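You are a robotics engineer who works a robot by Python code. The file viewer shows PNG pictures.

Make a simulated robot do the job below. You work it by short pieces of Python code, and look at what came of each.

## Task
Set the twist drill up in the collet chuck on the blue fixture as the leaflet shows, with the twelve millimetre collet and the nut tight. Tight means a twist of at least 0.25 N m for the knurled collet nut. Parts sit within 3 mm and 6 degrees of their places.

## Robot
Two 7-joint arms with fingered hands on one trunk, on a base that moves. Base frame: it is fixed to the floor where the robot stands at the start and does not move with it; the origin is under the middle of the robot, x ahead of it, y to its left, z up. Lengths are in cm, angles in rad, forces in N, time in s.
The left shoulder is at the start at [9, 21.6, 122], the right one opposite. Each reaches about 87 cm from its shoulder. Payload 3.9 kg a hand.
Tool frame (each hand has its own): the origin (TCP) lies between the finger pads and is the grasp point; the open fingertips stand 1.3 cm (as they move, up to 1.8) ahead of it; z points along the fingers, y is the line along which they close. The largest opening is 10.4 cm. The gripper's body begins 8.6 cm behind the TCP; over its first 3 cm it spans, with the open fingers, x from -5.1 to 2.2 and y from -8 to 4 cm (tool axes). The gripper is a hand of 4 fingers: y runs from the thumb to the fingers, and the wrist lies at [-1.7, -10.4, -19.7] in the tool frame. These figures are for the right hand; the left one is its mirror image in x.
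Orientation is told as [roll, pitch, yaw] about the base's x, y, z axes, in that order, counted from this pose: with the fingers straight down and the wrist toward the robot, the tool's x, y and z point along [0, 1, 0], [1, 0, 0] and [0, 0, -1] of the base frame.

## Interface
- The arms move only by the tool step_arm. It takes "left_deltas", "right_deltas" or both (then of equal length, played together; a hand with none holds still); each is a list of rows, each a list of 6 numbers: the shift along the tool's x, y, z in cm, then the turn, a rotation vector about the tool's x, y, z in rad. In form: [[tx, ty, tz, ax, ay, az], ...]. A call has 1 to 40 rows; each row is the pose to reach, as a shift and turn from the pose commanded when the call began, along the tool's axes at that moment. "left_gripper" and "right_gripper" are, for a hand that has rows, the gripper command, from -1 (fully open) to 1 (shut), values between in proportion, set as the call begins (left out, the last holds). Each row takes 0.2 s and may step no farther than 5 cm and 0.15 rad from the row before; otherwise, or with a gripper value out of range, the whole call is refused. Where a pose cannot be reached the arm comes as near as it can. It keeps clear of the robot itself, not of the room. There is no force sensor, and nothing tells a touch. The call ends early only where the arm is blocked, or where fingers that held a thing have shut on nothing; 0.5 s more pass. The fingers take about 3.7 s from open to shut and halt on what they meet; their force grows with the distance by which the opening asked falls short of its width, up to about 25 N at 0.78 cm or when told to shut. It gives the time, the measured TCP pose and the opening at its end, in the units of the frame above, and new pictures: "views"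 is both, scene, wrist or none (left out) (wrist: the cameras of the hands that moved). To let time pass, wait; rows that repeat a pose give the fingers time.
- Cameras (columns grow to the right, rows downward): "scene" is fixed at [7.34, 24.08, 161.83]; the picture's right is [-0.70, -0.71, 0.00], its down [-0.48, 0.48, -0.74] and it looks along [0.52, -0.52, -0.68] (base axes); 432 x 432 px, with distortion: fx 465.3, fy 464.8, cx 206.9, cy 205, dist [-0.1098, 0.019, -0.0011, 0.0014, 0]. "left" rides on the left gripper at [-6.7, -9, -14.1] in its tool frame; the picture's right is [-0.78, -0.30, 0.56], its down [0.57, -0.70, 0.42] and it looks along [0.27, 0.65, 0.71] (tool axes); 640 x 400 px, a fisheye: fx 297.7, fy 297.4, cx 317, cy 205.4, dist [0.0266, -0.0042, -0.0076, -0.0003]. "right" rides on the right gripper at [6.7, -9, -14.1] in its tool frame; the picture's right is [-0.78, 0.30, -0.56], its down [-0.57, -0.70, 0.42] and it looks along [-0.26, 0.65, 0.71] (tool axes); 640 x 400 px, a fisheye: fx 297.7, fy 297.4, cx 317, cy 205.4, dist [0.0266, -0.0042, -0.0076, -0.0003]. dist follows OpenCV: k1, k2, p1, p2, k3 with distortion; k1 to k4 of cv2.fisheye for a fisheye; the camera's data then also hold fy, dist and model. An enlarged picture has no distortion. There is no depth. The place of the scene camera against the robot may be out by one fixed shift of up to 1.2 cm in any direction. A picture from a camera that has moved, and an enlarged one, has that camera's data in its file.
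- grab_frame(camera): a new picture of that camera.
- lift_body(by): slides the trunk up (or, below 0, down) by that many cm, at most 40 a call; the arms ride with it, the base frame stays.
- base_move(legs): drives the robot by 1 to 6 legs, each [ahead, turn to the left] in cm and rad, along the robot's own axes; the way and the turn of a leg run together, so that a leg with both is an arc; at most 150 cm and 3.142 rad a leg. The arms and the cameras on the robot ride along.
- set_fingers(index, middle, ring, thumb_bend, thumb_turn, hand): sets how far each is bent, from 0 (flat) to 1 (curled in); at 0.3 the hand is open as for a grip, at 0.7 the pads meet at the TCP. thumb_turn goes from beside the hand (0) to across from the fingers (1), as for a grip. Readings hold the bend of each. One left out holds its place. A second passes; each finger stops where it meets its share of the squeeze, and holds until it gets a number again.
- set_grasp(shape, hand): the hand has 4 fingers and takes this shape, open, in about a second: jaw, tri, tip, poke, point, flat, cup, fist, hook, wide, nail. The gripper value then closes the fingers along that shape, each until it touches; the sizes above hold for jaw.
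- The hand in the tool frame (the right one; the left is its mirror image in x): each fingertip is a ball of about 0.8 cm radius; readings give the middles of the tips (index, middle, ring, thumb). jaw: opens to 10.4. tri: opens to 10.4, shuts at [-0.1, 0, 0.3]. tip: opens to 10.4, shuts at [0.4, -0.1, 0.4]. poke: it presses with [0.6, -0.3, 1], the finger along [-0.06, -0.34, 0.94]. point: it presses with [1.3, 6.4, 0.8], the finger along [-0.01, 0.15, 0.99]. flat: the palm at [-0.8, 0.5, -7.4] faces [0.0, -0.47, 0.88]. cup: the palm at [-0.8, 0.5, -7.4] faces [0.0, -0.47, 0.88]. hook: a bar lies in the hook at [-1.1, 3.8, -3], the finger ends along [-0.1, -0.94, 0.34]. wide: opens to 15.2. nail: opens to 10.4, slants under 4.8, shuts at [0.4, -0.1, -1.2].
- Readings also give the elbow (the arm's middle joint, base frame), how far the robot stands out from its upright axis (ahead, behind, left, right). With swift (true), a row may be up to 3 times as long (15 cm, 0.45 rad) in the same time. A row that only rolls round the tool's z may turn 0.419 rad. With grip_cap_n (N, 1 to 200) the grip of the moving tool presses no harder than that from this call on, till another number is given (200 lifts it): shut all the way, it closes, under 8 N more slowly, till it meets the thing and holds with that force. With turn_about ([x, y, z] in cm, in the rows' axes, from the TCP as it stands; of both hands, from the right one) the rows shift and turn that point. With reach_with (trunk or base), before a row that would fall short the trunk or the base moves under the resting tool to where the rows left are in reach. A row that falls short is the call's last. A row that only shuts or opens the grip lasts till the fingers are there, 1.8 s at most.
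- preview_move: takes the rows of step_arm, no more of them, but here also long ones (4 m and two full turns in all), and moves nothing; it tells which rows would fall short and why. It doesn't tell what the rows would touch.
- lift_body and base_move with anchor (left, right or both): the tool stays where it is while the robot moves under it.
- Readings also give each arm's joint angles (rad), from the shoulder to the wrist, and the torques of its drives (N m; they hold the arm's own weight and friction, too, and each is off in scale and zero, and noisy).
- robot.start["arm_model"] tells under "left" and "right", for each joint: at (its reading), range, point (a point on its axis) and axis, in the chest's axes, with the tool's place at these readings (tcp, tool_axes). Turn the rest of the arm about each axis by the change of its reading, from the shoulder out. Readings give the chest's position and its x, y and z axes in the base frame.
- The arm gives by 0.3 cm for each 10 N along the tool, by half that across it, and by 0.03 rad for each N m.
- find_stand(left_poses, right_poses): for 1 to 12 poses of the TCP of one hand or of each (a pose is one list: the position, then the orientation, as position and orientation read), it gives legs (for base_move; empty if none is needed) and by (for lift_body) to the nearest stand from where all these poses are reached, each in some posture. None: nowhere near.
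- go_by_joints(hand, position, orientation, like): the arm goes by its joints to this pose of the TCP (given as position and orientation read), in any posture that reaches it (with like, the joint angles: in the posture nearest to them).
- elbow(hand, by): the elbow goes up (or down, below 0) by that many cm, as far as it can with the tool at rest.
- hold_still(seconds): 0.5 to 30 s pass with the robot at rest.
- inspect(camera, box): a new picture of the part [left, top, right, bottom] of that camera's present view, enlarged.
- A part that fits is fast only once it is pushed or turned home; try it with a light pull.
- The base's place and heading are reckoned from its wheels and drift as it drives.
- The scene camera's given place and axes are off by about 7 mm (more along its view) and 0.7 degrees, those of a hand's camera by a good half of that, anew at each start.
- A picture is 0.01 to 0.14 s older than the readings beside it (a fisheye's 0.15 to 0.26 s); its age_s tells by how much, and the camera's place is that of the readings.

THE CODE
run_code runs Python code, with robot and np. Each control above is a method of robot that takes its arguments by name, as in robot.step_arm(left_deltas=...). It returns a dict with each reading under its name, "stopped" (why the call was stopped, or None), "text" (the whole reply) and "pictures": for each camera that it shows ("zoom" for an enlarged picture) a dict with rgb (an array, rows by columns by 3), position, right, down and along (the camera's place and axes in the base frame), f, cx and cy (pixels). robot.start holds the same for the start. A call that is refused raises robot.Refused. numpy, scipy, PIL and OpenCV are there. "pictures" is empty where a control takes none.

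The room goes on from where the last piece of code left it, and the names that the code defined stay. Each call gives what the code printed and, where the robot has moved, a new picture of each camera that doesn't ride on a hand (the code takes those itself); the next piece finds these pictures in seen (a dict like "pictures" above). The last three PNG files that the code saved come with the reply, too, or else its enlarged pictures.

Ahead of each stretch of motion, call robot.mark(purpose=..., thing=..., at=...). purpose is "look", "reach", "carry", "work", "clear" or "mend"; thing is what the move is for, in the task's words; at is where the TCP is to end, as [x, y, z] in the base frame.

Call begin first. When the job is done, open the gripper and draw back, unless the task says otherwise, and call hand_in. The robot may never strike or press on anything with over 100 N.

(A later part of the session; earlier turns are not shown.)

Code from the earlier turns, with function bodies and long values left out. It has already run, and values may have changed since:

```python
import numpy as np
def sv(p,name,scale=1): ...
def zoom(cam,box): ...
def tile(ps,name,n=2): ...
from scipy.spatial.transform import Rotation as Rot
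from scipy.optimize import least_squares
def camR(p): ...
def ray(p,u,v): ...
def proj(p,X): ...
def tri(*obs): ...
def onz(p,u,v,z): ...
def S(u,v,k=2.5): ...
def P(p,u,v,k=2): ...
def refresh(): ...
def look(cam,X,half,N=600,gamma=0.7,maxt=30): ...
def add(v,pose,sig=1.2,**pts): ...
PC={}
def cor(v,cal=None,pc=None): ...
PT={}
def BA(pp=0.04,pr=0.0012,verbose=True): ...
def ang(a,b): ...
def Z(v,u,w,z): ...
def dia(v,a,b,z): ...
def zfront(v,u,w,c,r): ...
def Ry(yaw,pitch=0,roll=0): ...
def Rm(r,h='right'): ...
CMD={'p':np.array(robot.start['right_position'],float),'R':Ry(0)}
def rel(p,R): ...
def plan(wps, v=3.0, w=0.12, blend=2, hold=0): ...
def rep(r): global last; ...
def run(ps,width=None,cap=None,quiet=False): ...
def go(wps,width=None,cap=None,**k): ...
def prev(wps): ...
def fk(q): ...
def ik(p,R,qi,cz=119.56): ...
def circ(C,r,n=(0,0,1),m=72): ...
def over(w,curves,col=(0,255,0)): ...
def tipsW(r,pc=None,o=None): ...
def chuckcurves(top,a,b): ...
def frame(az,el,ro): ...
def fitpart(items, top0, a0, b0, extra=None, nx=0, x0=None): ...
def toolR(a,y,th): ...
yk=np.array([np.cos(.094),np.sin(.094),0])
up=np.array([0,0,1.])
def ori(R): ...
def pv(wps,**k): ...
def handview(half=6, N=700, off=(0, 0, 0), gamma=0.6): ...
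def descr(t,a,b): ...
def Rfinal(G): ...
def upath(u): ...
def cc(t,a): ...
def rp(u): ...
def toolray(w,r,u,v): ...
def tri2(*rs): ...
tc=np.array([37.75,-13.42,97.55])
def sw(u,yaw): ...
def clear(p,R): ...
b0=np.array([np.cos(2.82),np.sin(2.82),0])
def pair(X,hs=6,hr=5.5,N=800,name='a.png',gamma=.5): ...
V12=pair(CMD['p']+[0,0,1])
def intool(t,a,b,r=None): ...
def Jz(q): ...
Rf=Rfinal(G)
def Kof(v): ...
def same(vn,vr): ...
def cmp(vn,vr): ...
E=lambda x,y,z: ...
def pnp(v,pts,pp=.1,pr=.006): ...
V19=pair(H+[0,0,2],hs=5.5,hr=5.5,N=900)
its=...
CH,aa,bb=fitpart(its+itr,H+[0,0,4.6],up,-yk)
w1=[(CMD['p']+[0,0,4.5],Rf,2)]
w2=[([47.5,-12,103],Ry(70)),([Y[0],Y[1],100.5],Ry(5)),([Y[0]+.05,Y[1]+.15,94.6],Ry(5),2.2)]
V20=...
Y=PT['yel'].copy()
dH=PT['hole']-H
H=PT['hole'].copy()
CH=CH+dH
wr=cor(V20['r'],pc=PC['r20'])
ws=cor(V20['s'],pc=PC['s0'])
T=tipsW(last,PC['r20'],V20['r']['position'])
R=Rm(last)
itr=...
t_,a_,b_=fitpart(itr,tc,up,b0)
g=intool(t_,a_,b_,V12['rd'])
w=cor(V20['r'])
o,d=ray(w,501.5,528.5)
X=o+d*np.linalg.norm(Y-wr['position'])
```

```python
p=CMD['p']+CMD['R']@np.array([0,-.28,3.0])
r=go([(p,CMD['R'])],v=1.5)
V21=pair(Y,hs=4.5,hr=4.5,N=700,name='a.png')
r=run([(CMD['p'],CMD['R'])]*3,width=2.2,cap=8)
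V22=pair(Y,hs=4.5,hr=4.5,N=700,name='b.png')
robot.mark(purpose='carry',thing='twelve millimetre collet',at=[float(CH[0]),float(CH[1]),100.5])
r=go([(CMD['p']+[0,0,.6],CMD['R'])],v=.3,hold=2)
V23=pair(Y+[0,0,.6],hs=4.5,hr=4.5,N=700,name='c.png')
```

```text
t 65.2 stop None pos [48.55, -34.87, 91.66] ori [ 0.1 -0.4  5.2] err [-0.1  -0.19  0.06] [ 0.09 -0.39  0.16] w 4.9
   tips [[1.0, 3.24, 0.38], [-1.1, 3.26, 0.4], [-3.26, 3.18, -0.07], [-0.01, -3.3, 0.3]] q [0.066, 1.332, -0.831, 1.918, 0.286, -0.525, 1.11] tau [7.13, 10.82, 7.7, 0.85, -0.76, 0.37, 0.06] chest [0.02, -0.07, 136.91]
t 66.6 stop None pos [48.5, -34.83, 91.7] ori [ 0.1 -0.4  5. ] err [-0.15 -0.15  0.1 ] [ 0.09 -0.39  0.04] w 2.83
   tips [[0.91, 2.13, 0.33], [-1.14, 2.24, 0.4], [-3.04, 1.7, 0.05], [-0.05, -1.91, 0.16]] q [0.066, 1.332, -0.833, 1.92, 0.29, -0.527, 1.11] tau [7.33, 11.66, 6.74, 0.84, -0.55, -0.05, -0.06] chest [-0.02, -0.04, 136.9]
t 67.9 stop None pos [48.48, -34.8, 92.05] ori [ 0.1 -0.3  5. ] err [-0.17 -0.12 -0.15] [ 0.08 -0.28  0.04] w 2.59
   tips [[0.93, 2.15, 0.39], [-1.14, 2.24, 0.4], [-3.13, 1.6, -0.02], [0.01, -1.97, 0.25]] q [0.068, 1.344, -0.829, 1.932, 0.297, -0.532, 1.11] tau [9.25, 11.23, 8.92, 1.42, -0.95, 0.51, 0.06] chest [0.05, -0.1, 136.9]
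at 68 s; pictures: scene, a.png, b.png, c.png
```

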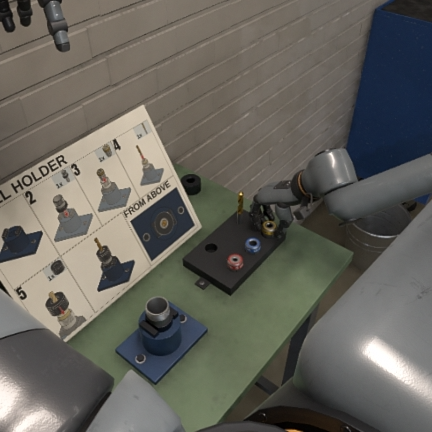

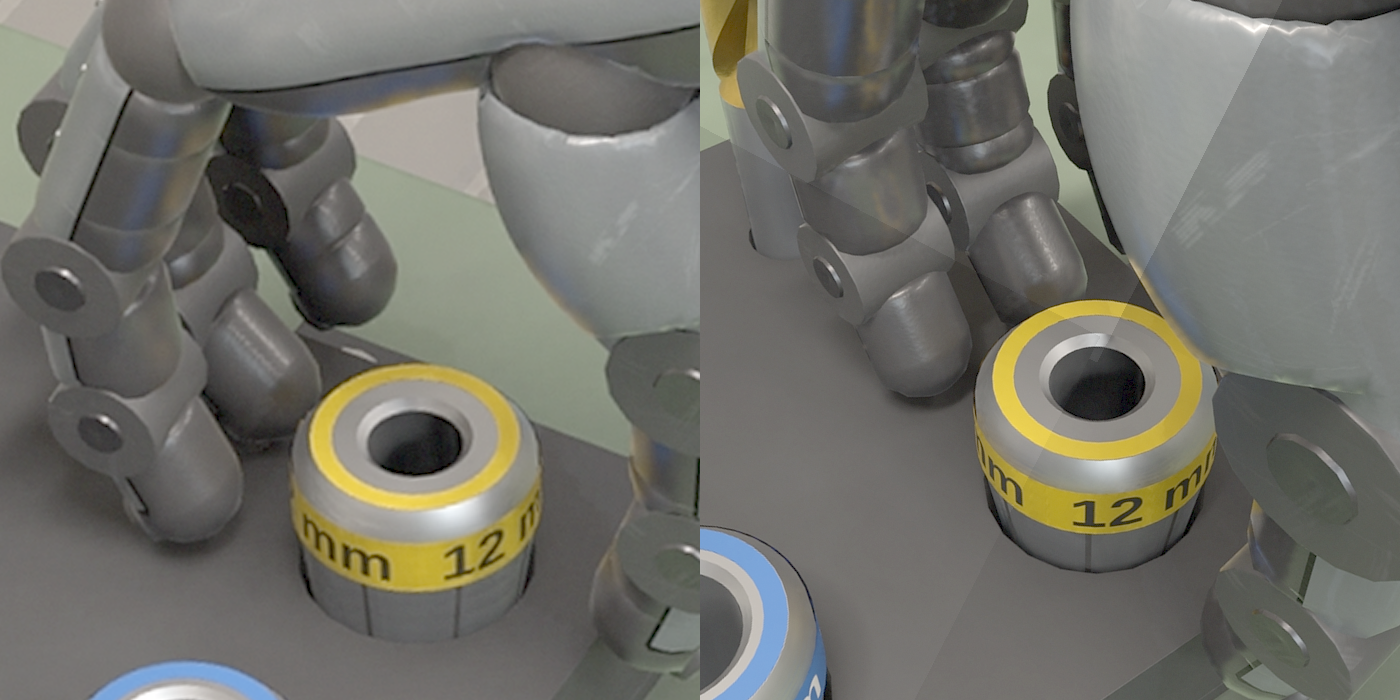

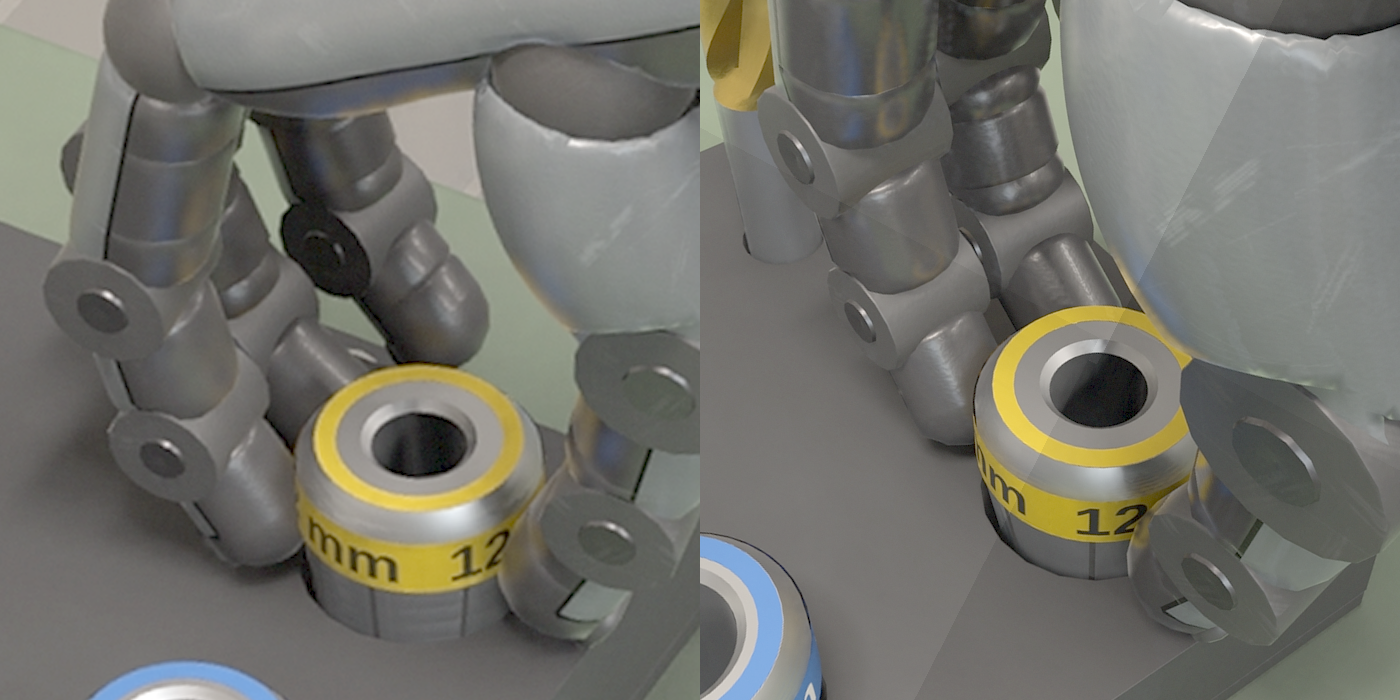

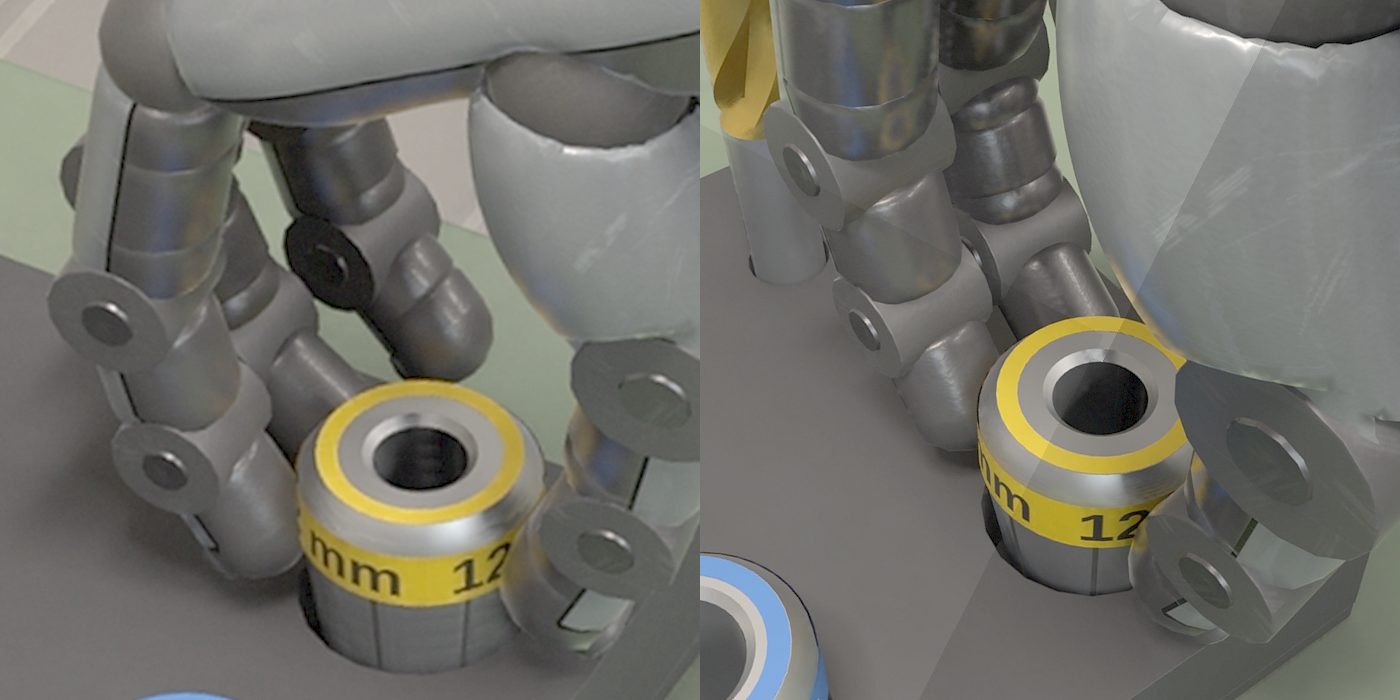

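```python
r=go([(CMD['p']+[0,0,2.2],CMD['R'])],v=.5,hold=1,width=1.85,cap=14)
V24=pair(Y+[0,0,2],hs=4.5,hr=4.5,N=900,name='a.png')
sv(cmp(V24['r'],V23['r']),'b.png')
```

```text
t 69.6 stop None pos [48.69, -34.66, 94.39] ori [ 0.1 -0.4  5.2] err [ 0.04  0.02 -0.01] [ 0.09 -0.39  0.16] w 2.38
   tips [[0.93, 2.15, 0.39], [-1.14, 2.24, 0.4], [-3.1, 1.5, 0.01], [-0.02, -1.91, 0.19]] q [0.073, 1.41, -0.808, 1.998, 0.347, -0.55, 1.114] tau [8.24, 11.84, 9.12, 1.11, -0.96, 0.41, 0.06] chest [0.05, -0.08, 136.9]
at 70 s; pictures: scene, a.png, b.png
```

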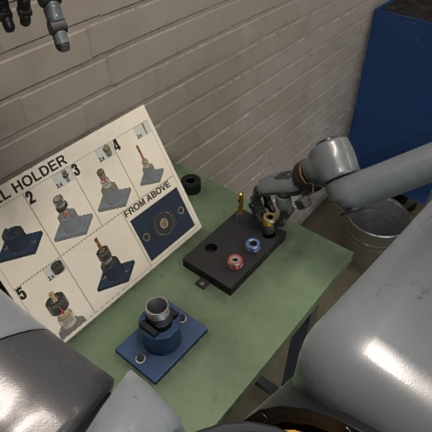

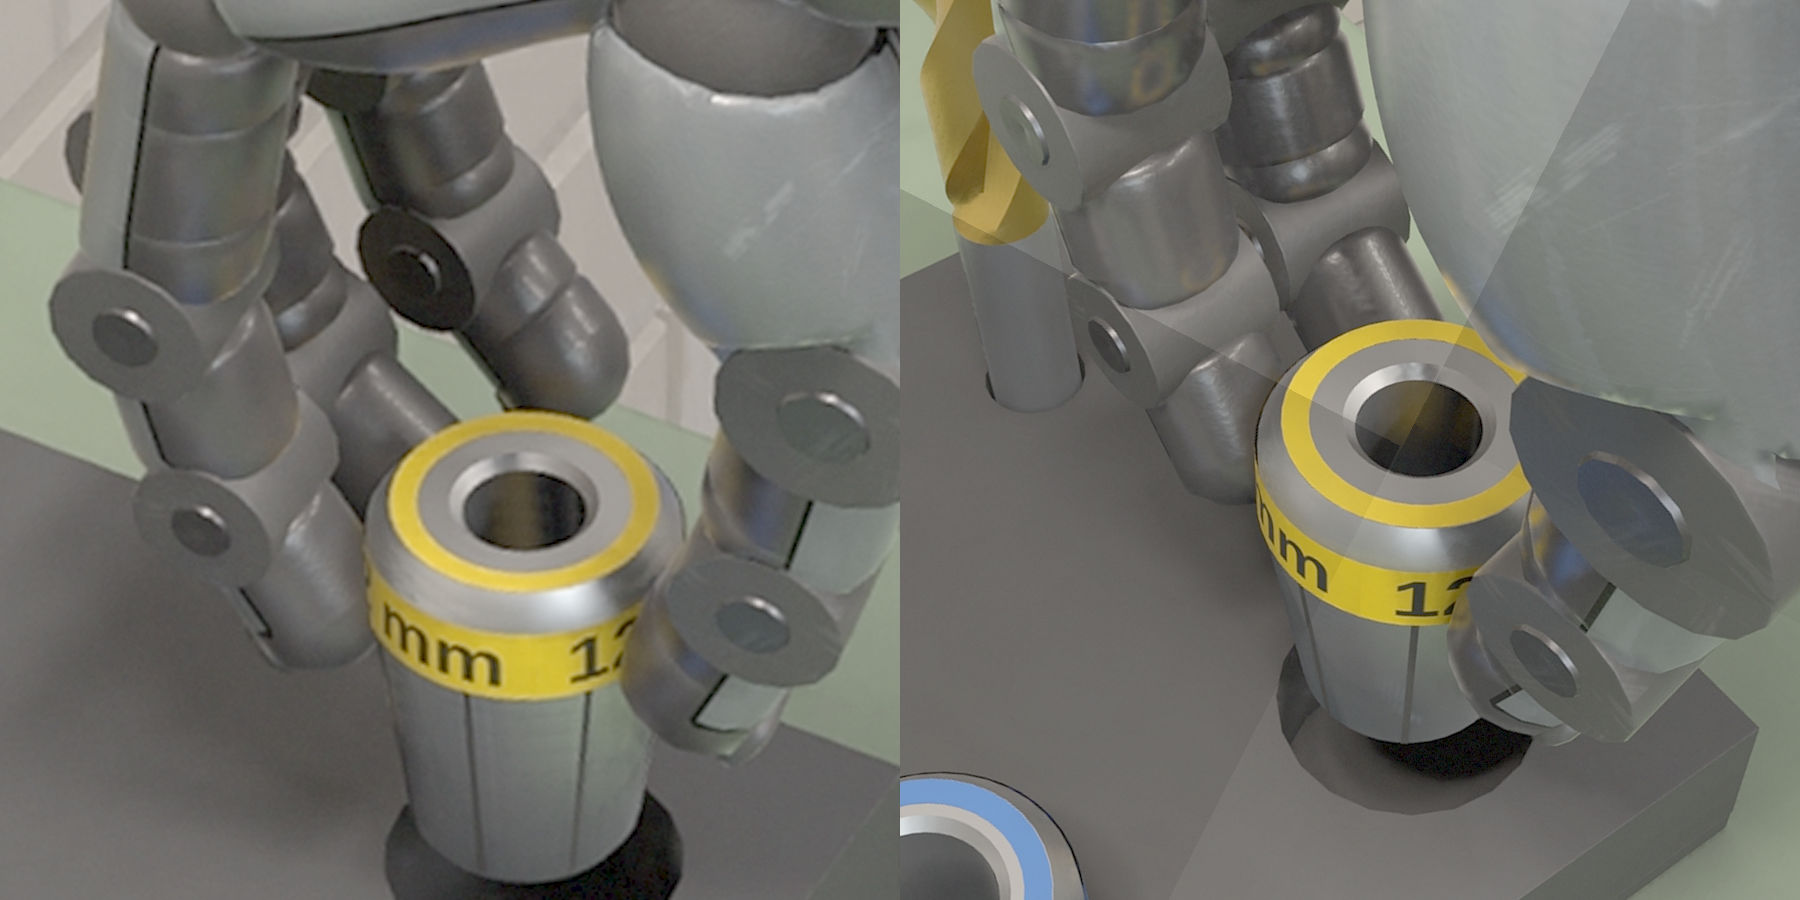

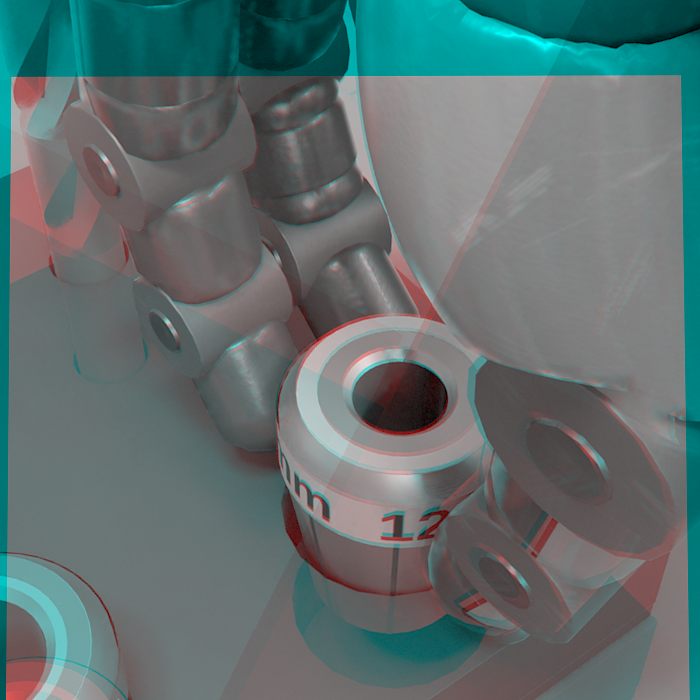

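```python
gc_=np.array([-.08,.2,0]);R75=Ry(75)
pc_=CH-R75@gc_
wps=[(np.r_[CMD['p'][:2],100],Ry(5),1.5),([48,-28,103],Ry(20)),([46.5,-6,104.3],R75),(np.r_[pc_[:2],104.3],R75),(np.r_[pc_[:2],102.3],R75,1)]
if pv(wps,v=2,w=.1,blend=3):
    r=go(wps,v=2,w=.1,blend=3)
    V25=pair(CH+[0,0,1],hs=5,hr=5,N=900,name='a.png')
    sv(cmp(V25['r'],V24['r']),'b.png')
```

```text
26 1 every row is in reach
t 75.1 stop None pos [45.79, -2.05, 102.31] ori [ 0.1  0.1 74.7] err [-0.25 -0.03  0.01] [-0.1   0.09 -0.29] w 2.42
   tips [[0.93, 2.15, 0.39], [-1.15, 2.09, 0.37], [-3.1, 1.5, 0.01], [0.09, -1.82, 0.22]] q [0.798, 0.988, -1.162, 2.14, 1.121, -0.827, -0.037] tau [13.22, 5.41, 9.88, 2.5, -0.84, 1.01, 0.03] chest [0.08, 0.06, 136.72]
at 75 s; pictures: scene, a.png, b.png
```

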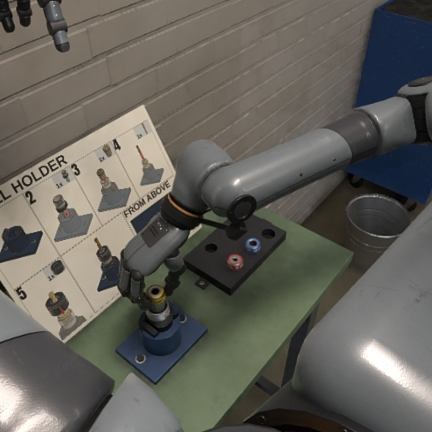

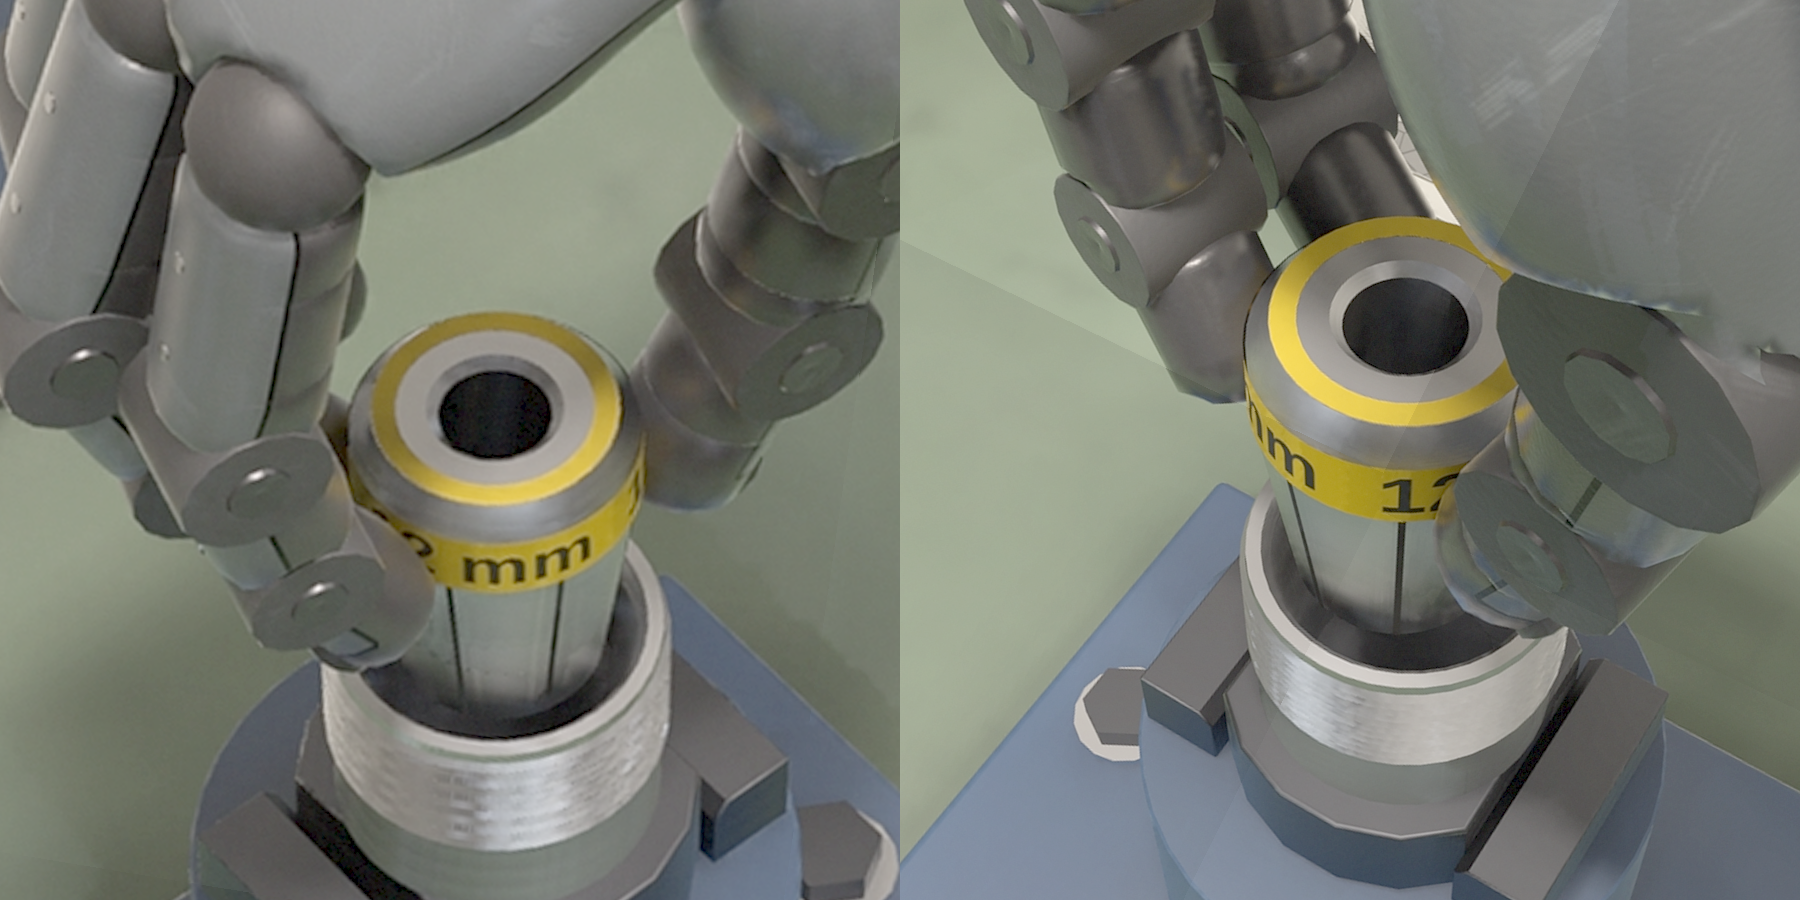

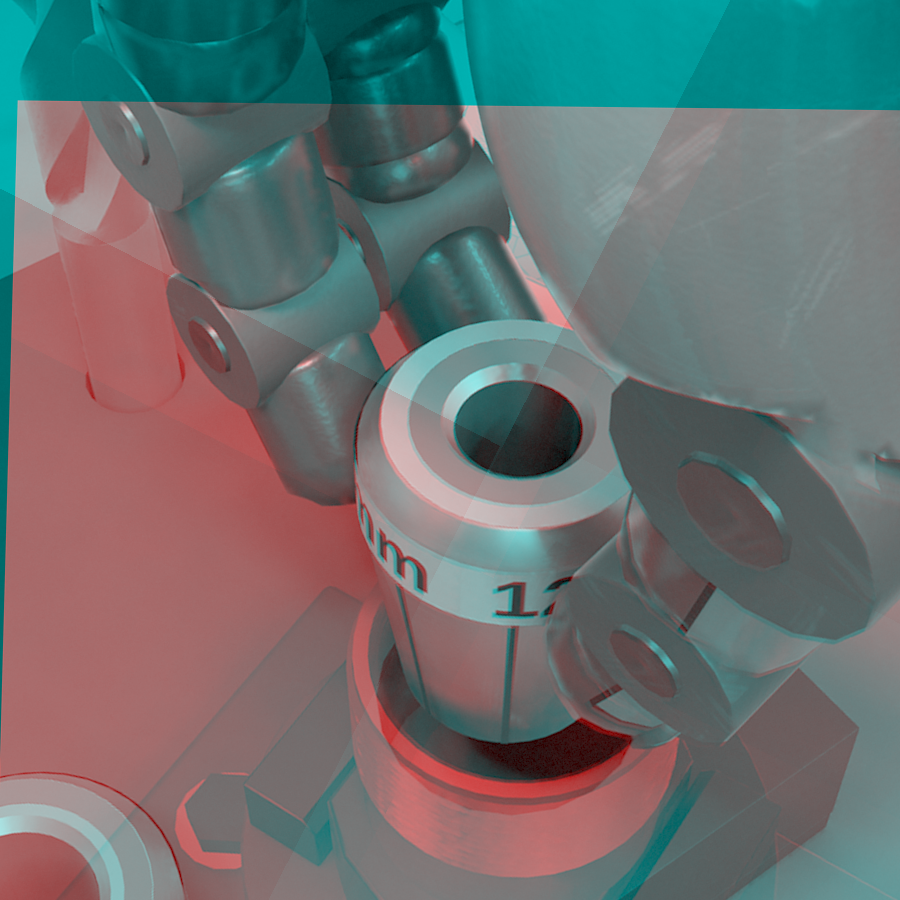

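```python
ws=cor(V25['s'],pc=PC['s0']);o,d=ray(ws,496.5,407);X=o+d*((CH-o)[:2]@d[:2])/(d[:2]@d[:2]);print(X-CH)
r=go([(CMD['p']-[0,0,X[2]-CH[2]-2.05],CMD['R'])],v=.5)
r=run([(CMD['p'],CMD['R'])]*2,width=4.4)
V26=pair(CH+[0,0,1],hs=5,hr=5,N=900,name='a.png')
```

```text
[-0.02246386 -0.03375864  3.78502774]
t 76.6 stop None pos [46.02, -2.13, 100.53] ori [ 0.1  0.  74.7] err [-0.02 -0.11 -0.03] [ 0.01  0.06 -0.29] w 2.42
   tips [[0.93, 2.15, 0.39], [-1.15, 2.09, 0.37], [-3.1, 1.5, 0.01], [0.09, -1.82, 0.22]] q [0.777, 0.967, -1.183, 2.107, 1.093, -0.803, -0.052] tau [13.24, 4.21, 9.28, 2.36, -0.88, 1.02, 0.11] chest [0.07, 0.06, 136.72]
t 78.2 stop None pos [45.94, -2.02, 100.57] ori [-0.1  0.  74.7] err [-0.1   0.    0.01] [-0.01 -0.06 -0.29] w 4.26
   tips [[0.9, 3.02, 0.41], [-1.09, 3.04, 0.38], [-3.22, 2.96, 0.05], [-0.04, -3.02, 0.3]] q [0.777, 0.967, -1.182, 2.107, 1.093, -0.803, -0.051] tau [12.88, 4.66, 8.81, 2.15, -0.75, 0.75, 0.08] chest [0.04, 0.06, 136.72]
at 78 s; pictures: scene, a.png
```

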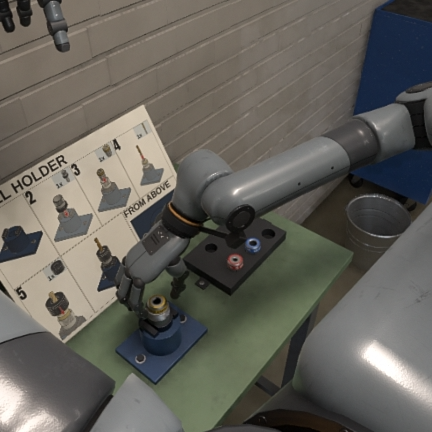

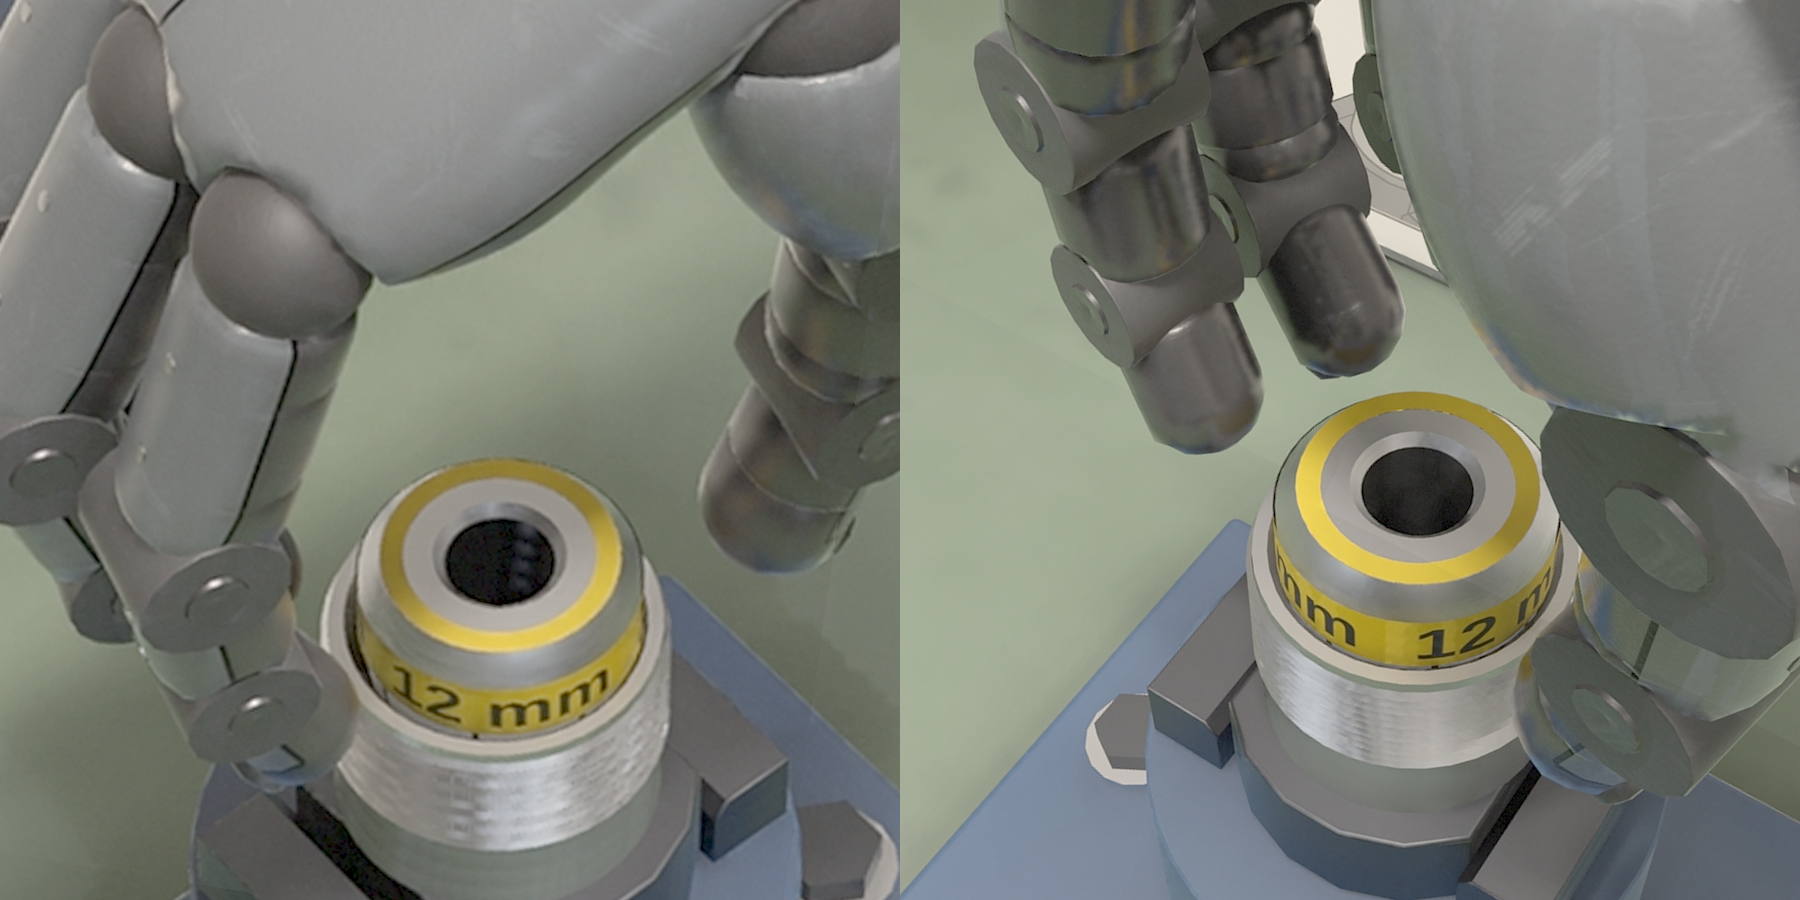

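```python
wr=pnp(V26['r'],dict(kLn=(248,689),kRf=(760,692)) if False else dict(kLn=(248,689)))
ws=cor(V26['s'],pc=PC['s0'])
CO,e=tri((ws,501,555),(wr,517.5,483));print(CO-CH,e)
D=PT['ds'].copy();print(D,PT['drill']);R60=Ry(60)
pd=D-R60@np.array([-.15,.15,0])+[.08,.05,0]
wps=[(CMD['p']+[0,0,3],R75,1.8),([54.5,-29,102.3],R60),(np.r_[pd[:2],101],R60),(np.r_[pd[:2],94.9],R60,2)]
if pv(wps,v=3.2):
    robot.mark(purpose='reach',thing='twist drill',at=[float(pd[0]),float(pd[1]),94.9])
    r=go(wps,v=3.2)
    V27=pair(np.r_[D[:2],94.5],hs=6,hr=6,N=900,name='a.png')
    V27['t']=look('right',[51,-24,91],8,N=800);sv(V27['t'],'b.png')
```

```text
pnp [-0.1 -0.1 -0.1  0.8  0.4  1.2 -0.1  0.4]
[-0.05087818 -0.05942093  1.12413962] [0.01, 0.01]
[ 55.72691602 -33.11899726  90.2144745 ] [ 55.72967088 -33.11064632  98.93009938]
17 1 every row is in reach
t 82.4 stop None pos [55.41, -33.16, 94.83] ori [-0.1 -0.1 60.2] err [-0.19 -0.04 -0.07] [-0.01 -0.13  0.22] w 4.26
   tips [[0.9, 3.02, 0.41], [-1.09, 3.04, 0.38], [-3.22, 2.96, 0.05], [-0.04, -3.02, 0.3]] q [0.616, 1.262, -0.96, 1.555, 1.915, -0.75, -0.97] tau [13.72, 11.9, 9.26, -0.35, -0.24, 0.35, 0.06] chest [0.05, 0.03, 136.71]
at 82 s; pictures: scene, a.png, b.png
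```

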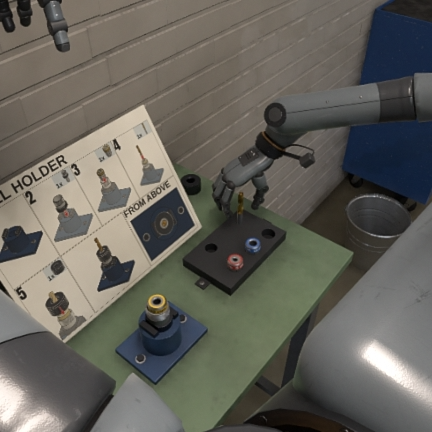

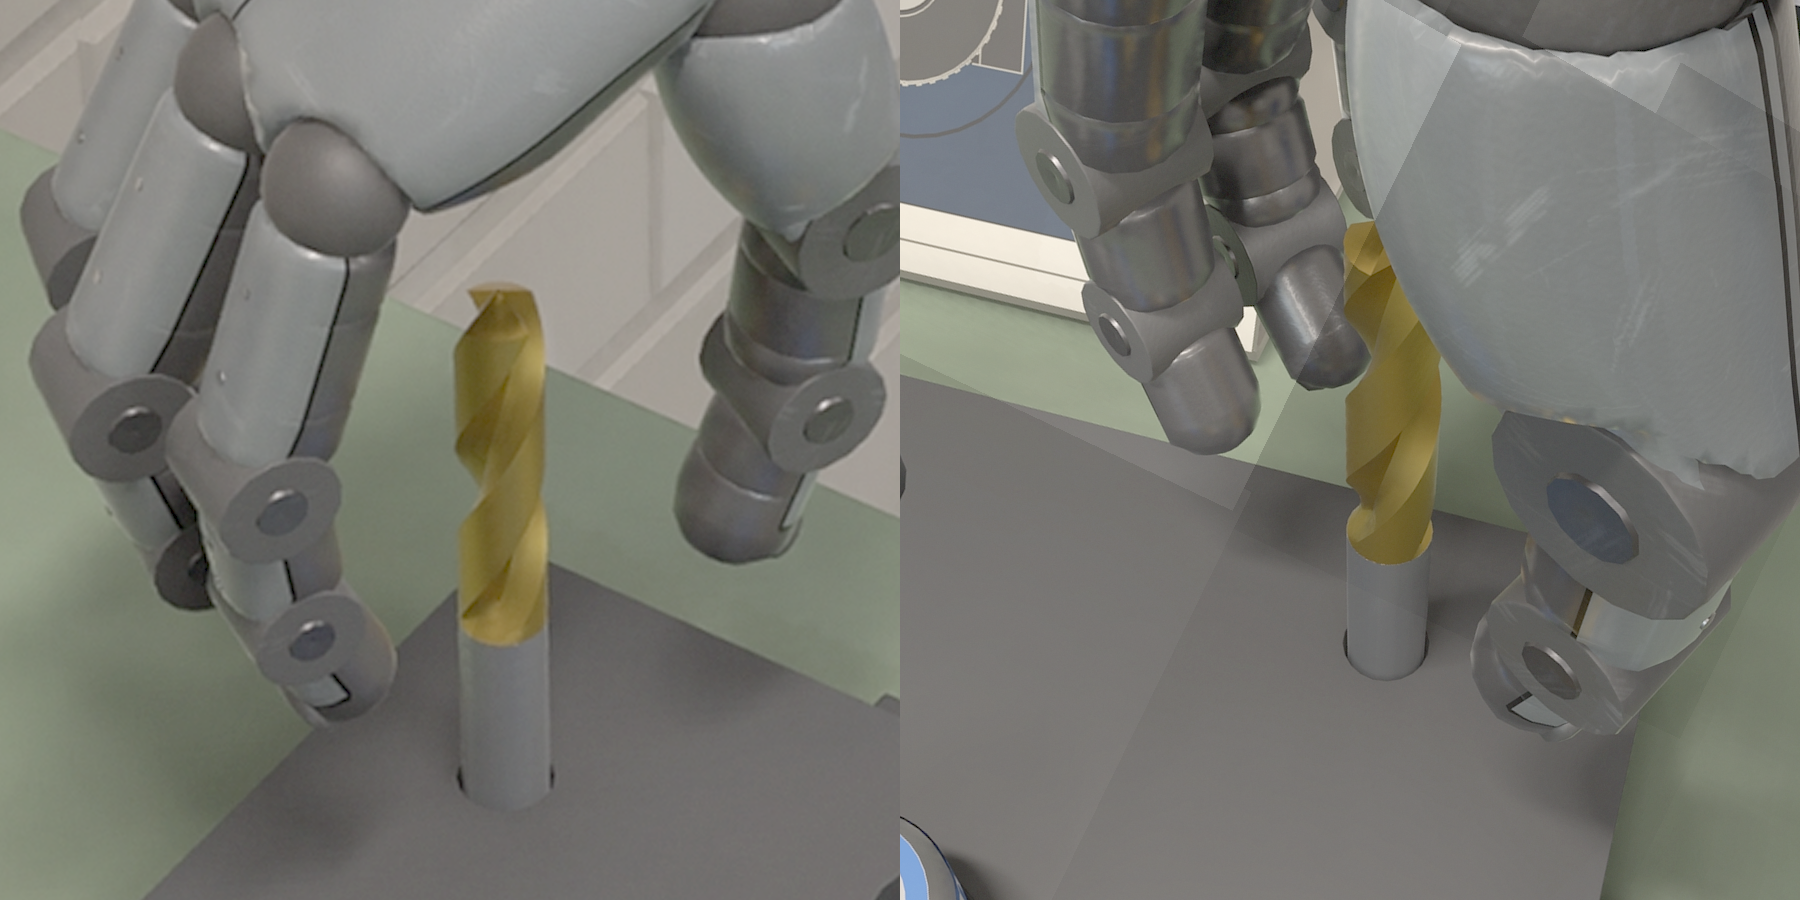

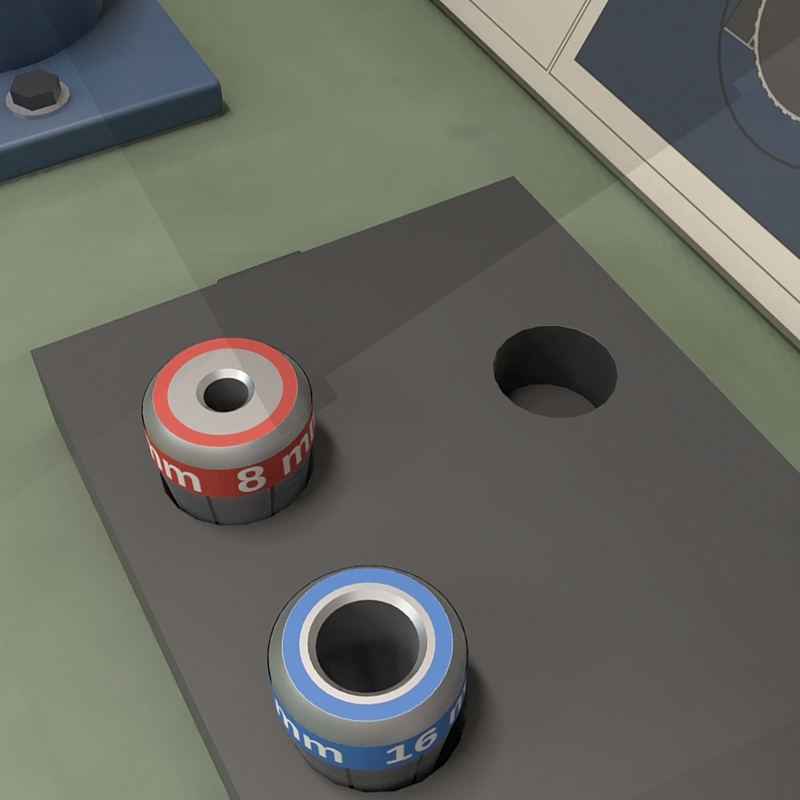

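```python
def pnp2(lst,pp=.15,pr=.006):
    def res(x):
        return np.r_[np.concatenate([np.ravel([proj(cor(v,pc=x),PT[n])[0]-uv for n,uv in pts.items()]) for v,pts in lst])/1.5,x[:3]/pp,x[3:]/pr]
    so=least_squares(res,np.zeros(6),x_scale=[1,1,1,.01,.01,.01]);print('pnp',so.fun.round(1));return so.x
def w2t(X,v,pc,r):
    o=cor(v)['position'];Xn=Rot.from_rotvec(pc[3:]).inv().apply(np.array(X)-o-pc[:3])+o;return (Xn-r['right_position'])@Rm(r)
x=pnp2([(V27['t'],dict(T1=(31,351),T2=(514,176),red=(226,391),blue=(367,642),cs=(555.5,370),bR=(37,83))),(V27['r'],dict(ds=(486,643)))])
print('drill in tool',w2t([np.r_[D[:2],94.5],PT['drill']],V27['r'],x,last).round(2))
x2=pnp2([(V25['r'],dict(kLn=(241,679),kRf=(769,694)))]);print('collet was in tool',w2t(X,V25['r'],x2,V25['rd']).round(2))
```

```text
pnp [ 0.9  0.  -0.1 -0.1 -0.1 -0.5  0.3 -0.3 -0.3  0.5 -1.  -0.   0.3  0.2  0.8 -0.3  0.3  0.2  0.1  0.6]
drill in tool [[-0.17  0.13  0.37]
 [-0.17  0.15 -4.06]]
pnp [-0.2  0.1  0.2 -0.2  0.1  0.5  0.7  0.5 -0.4  0.4]
collet was in tool [-0.3   0.1  -0.41]
at 82 s; pictures: none, as the robot has not moved
```

```python
r=run([(CMD['p'],CMD['R'])]*3,width=0,cap=10)
V28=pair(np.r_[D[:2],94.5],hs=6,hr=6,N=700,name='a.png')
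robot.mark(purpose='carry',thing='twist drill',at=[float(CH[0]),float(CH[1]),103.0])
r=go([(CMD['p']+[0,0,1.2],CMD['R'])],v=.5)
V29=pair(np.r_[D[:2],95.7],hs=6,hr=6,N=700,name='b.png')
sv(cmp(V29['r'],V28['r']),'c.png')
```

```text
t 84.7 stop None pos [55.46, -33.12, 94.86] ori [-0.1 -0.1 60.2] err [-0.14  0.   -0.04] [-0.01 -0.13  0.22] w 0.53
   tips [[0.66, 0.64, 0.36], [-1.11, 0.93, 0.46], [-3.03, 0.26, 0.06], [-0.06, -1.02, 0.23]] q [0.616, 1.26, -0.96, 1.553, 1.915, -0.75, -0.97] tau [13.9, 12.04, 9.5, -0.46, -0.28, 0.36, 0.04] chest [0.05, 0.05, 136.71]
t 86.1 stop None pos [55.47, -33.17, 96.14] ori [-0.2 -0.1 60.2] err [-0.13 -0.05  0.04] [-0.04 -0.18  0.22] w 0.53
   tips [[0.77, 0.52, 0.27], [-1.11, 0.93, 0.46], [-3.03, 0.26, 0.06], [-0.06, -1.02, 0.23]] q [0.621, 1.286, -0.951, 1.585, 1.915, -0.759, -0.946] tau [13.13, 11.84, 9.65, -0.64, -0.21, 0.31, 0.05] chest [0.06, 0.04, 136.71]
at 86 s; pictures: scene, a.png, b.png, c.png
```

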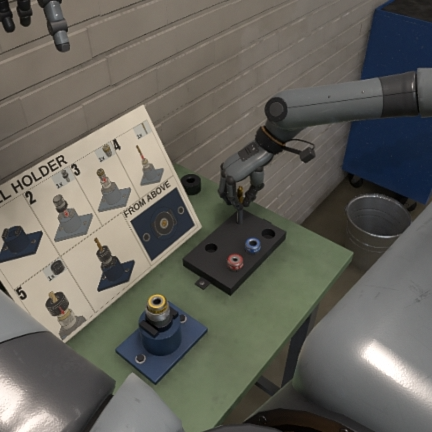

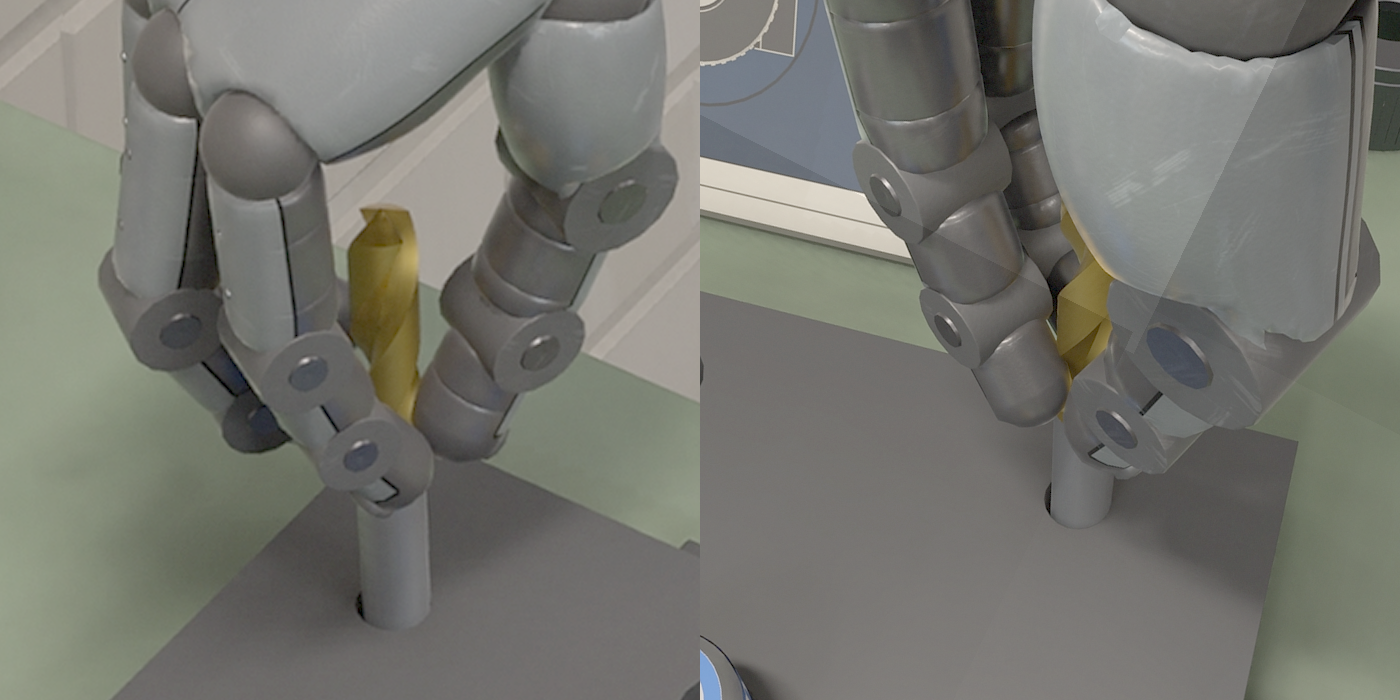

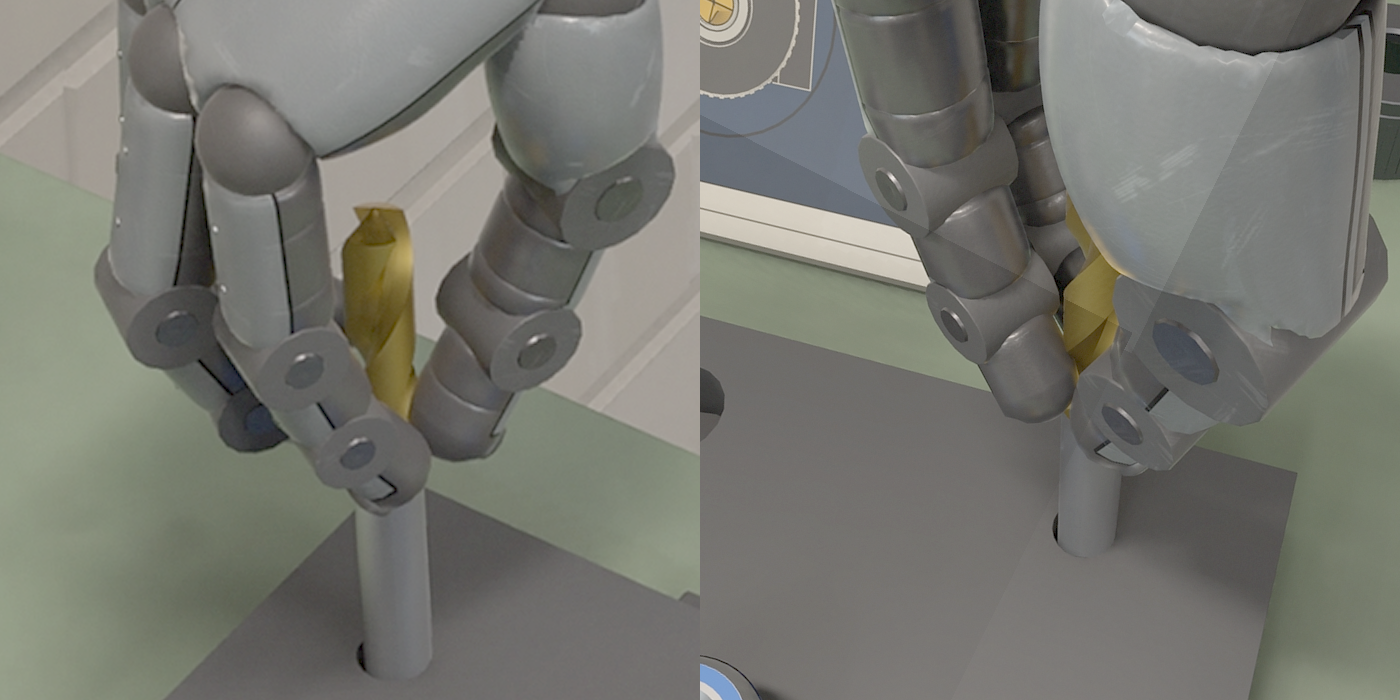

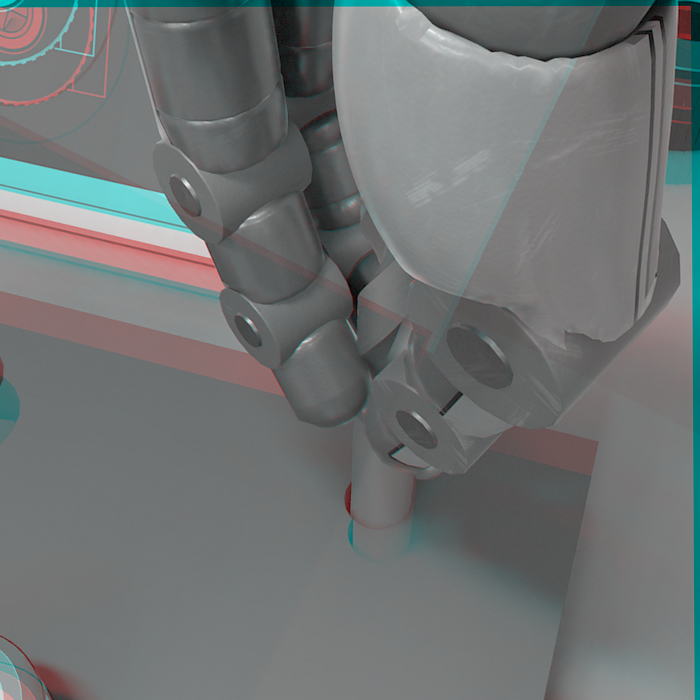

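```python
pc_=CO-R75@np.array([-.15,-.05,0])
wps=[(np.r_[CMD['p'][:2],98],R60,1),(np.r_[CMD['p'][:2],102],R60,2),([53,-25,107],Ry(64)),([47,-5,108.6],R75),(np.r_[pc_[:2],108.3],R75,1.5)]
if pv(wps,v=2.5,w=.1,blend=3):
    r=go(wps,v=2.5,w=.1,blend=3)
    refresh();V30={'rd':last}
    V30['s']=look('scene',CO+[0,0,5.5],6,N=900,gamma=.5);V30['r']=look('right',CO+[0,0,0],5,N=900,gamma=.5);tile([V30['s'],V30['r']],'a.png')
    V30['h']=look('right',CO+[0,0,7],4,N=800,gamma=.5);tile([V30['h'],cmp(V30['h'],V29['r'])],'b.png')
```

```text
22 1 every row is in reach
t 91.0 stop None pos [46.05, -1.82, 108.43] ori [-0.2  0.2 75.1] err [0.06 0.   0.13] [-0.21 -0.12  0.06] w 0.53
   tips [[0.77, 0.52, 0.27], [-1.11, 0.98, 0.27], [-3.03, 0.26, 0.06], [-0.06, -1.02, 0.23]] q [0.911, 1.056, -1.117, 2.222, 1.243, -0.885, 0.009] tau [13.57, 5.56, 9.86, 1.06, -0.73, 0.78, 0.06] chest [0.06, 0.06, 136.75]
at 91 s; pictures: scene, a.png, b.png
```

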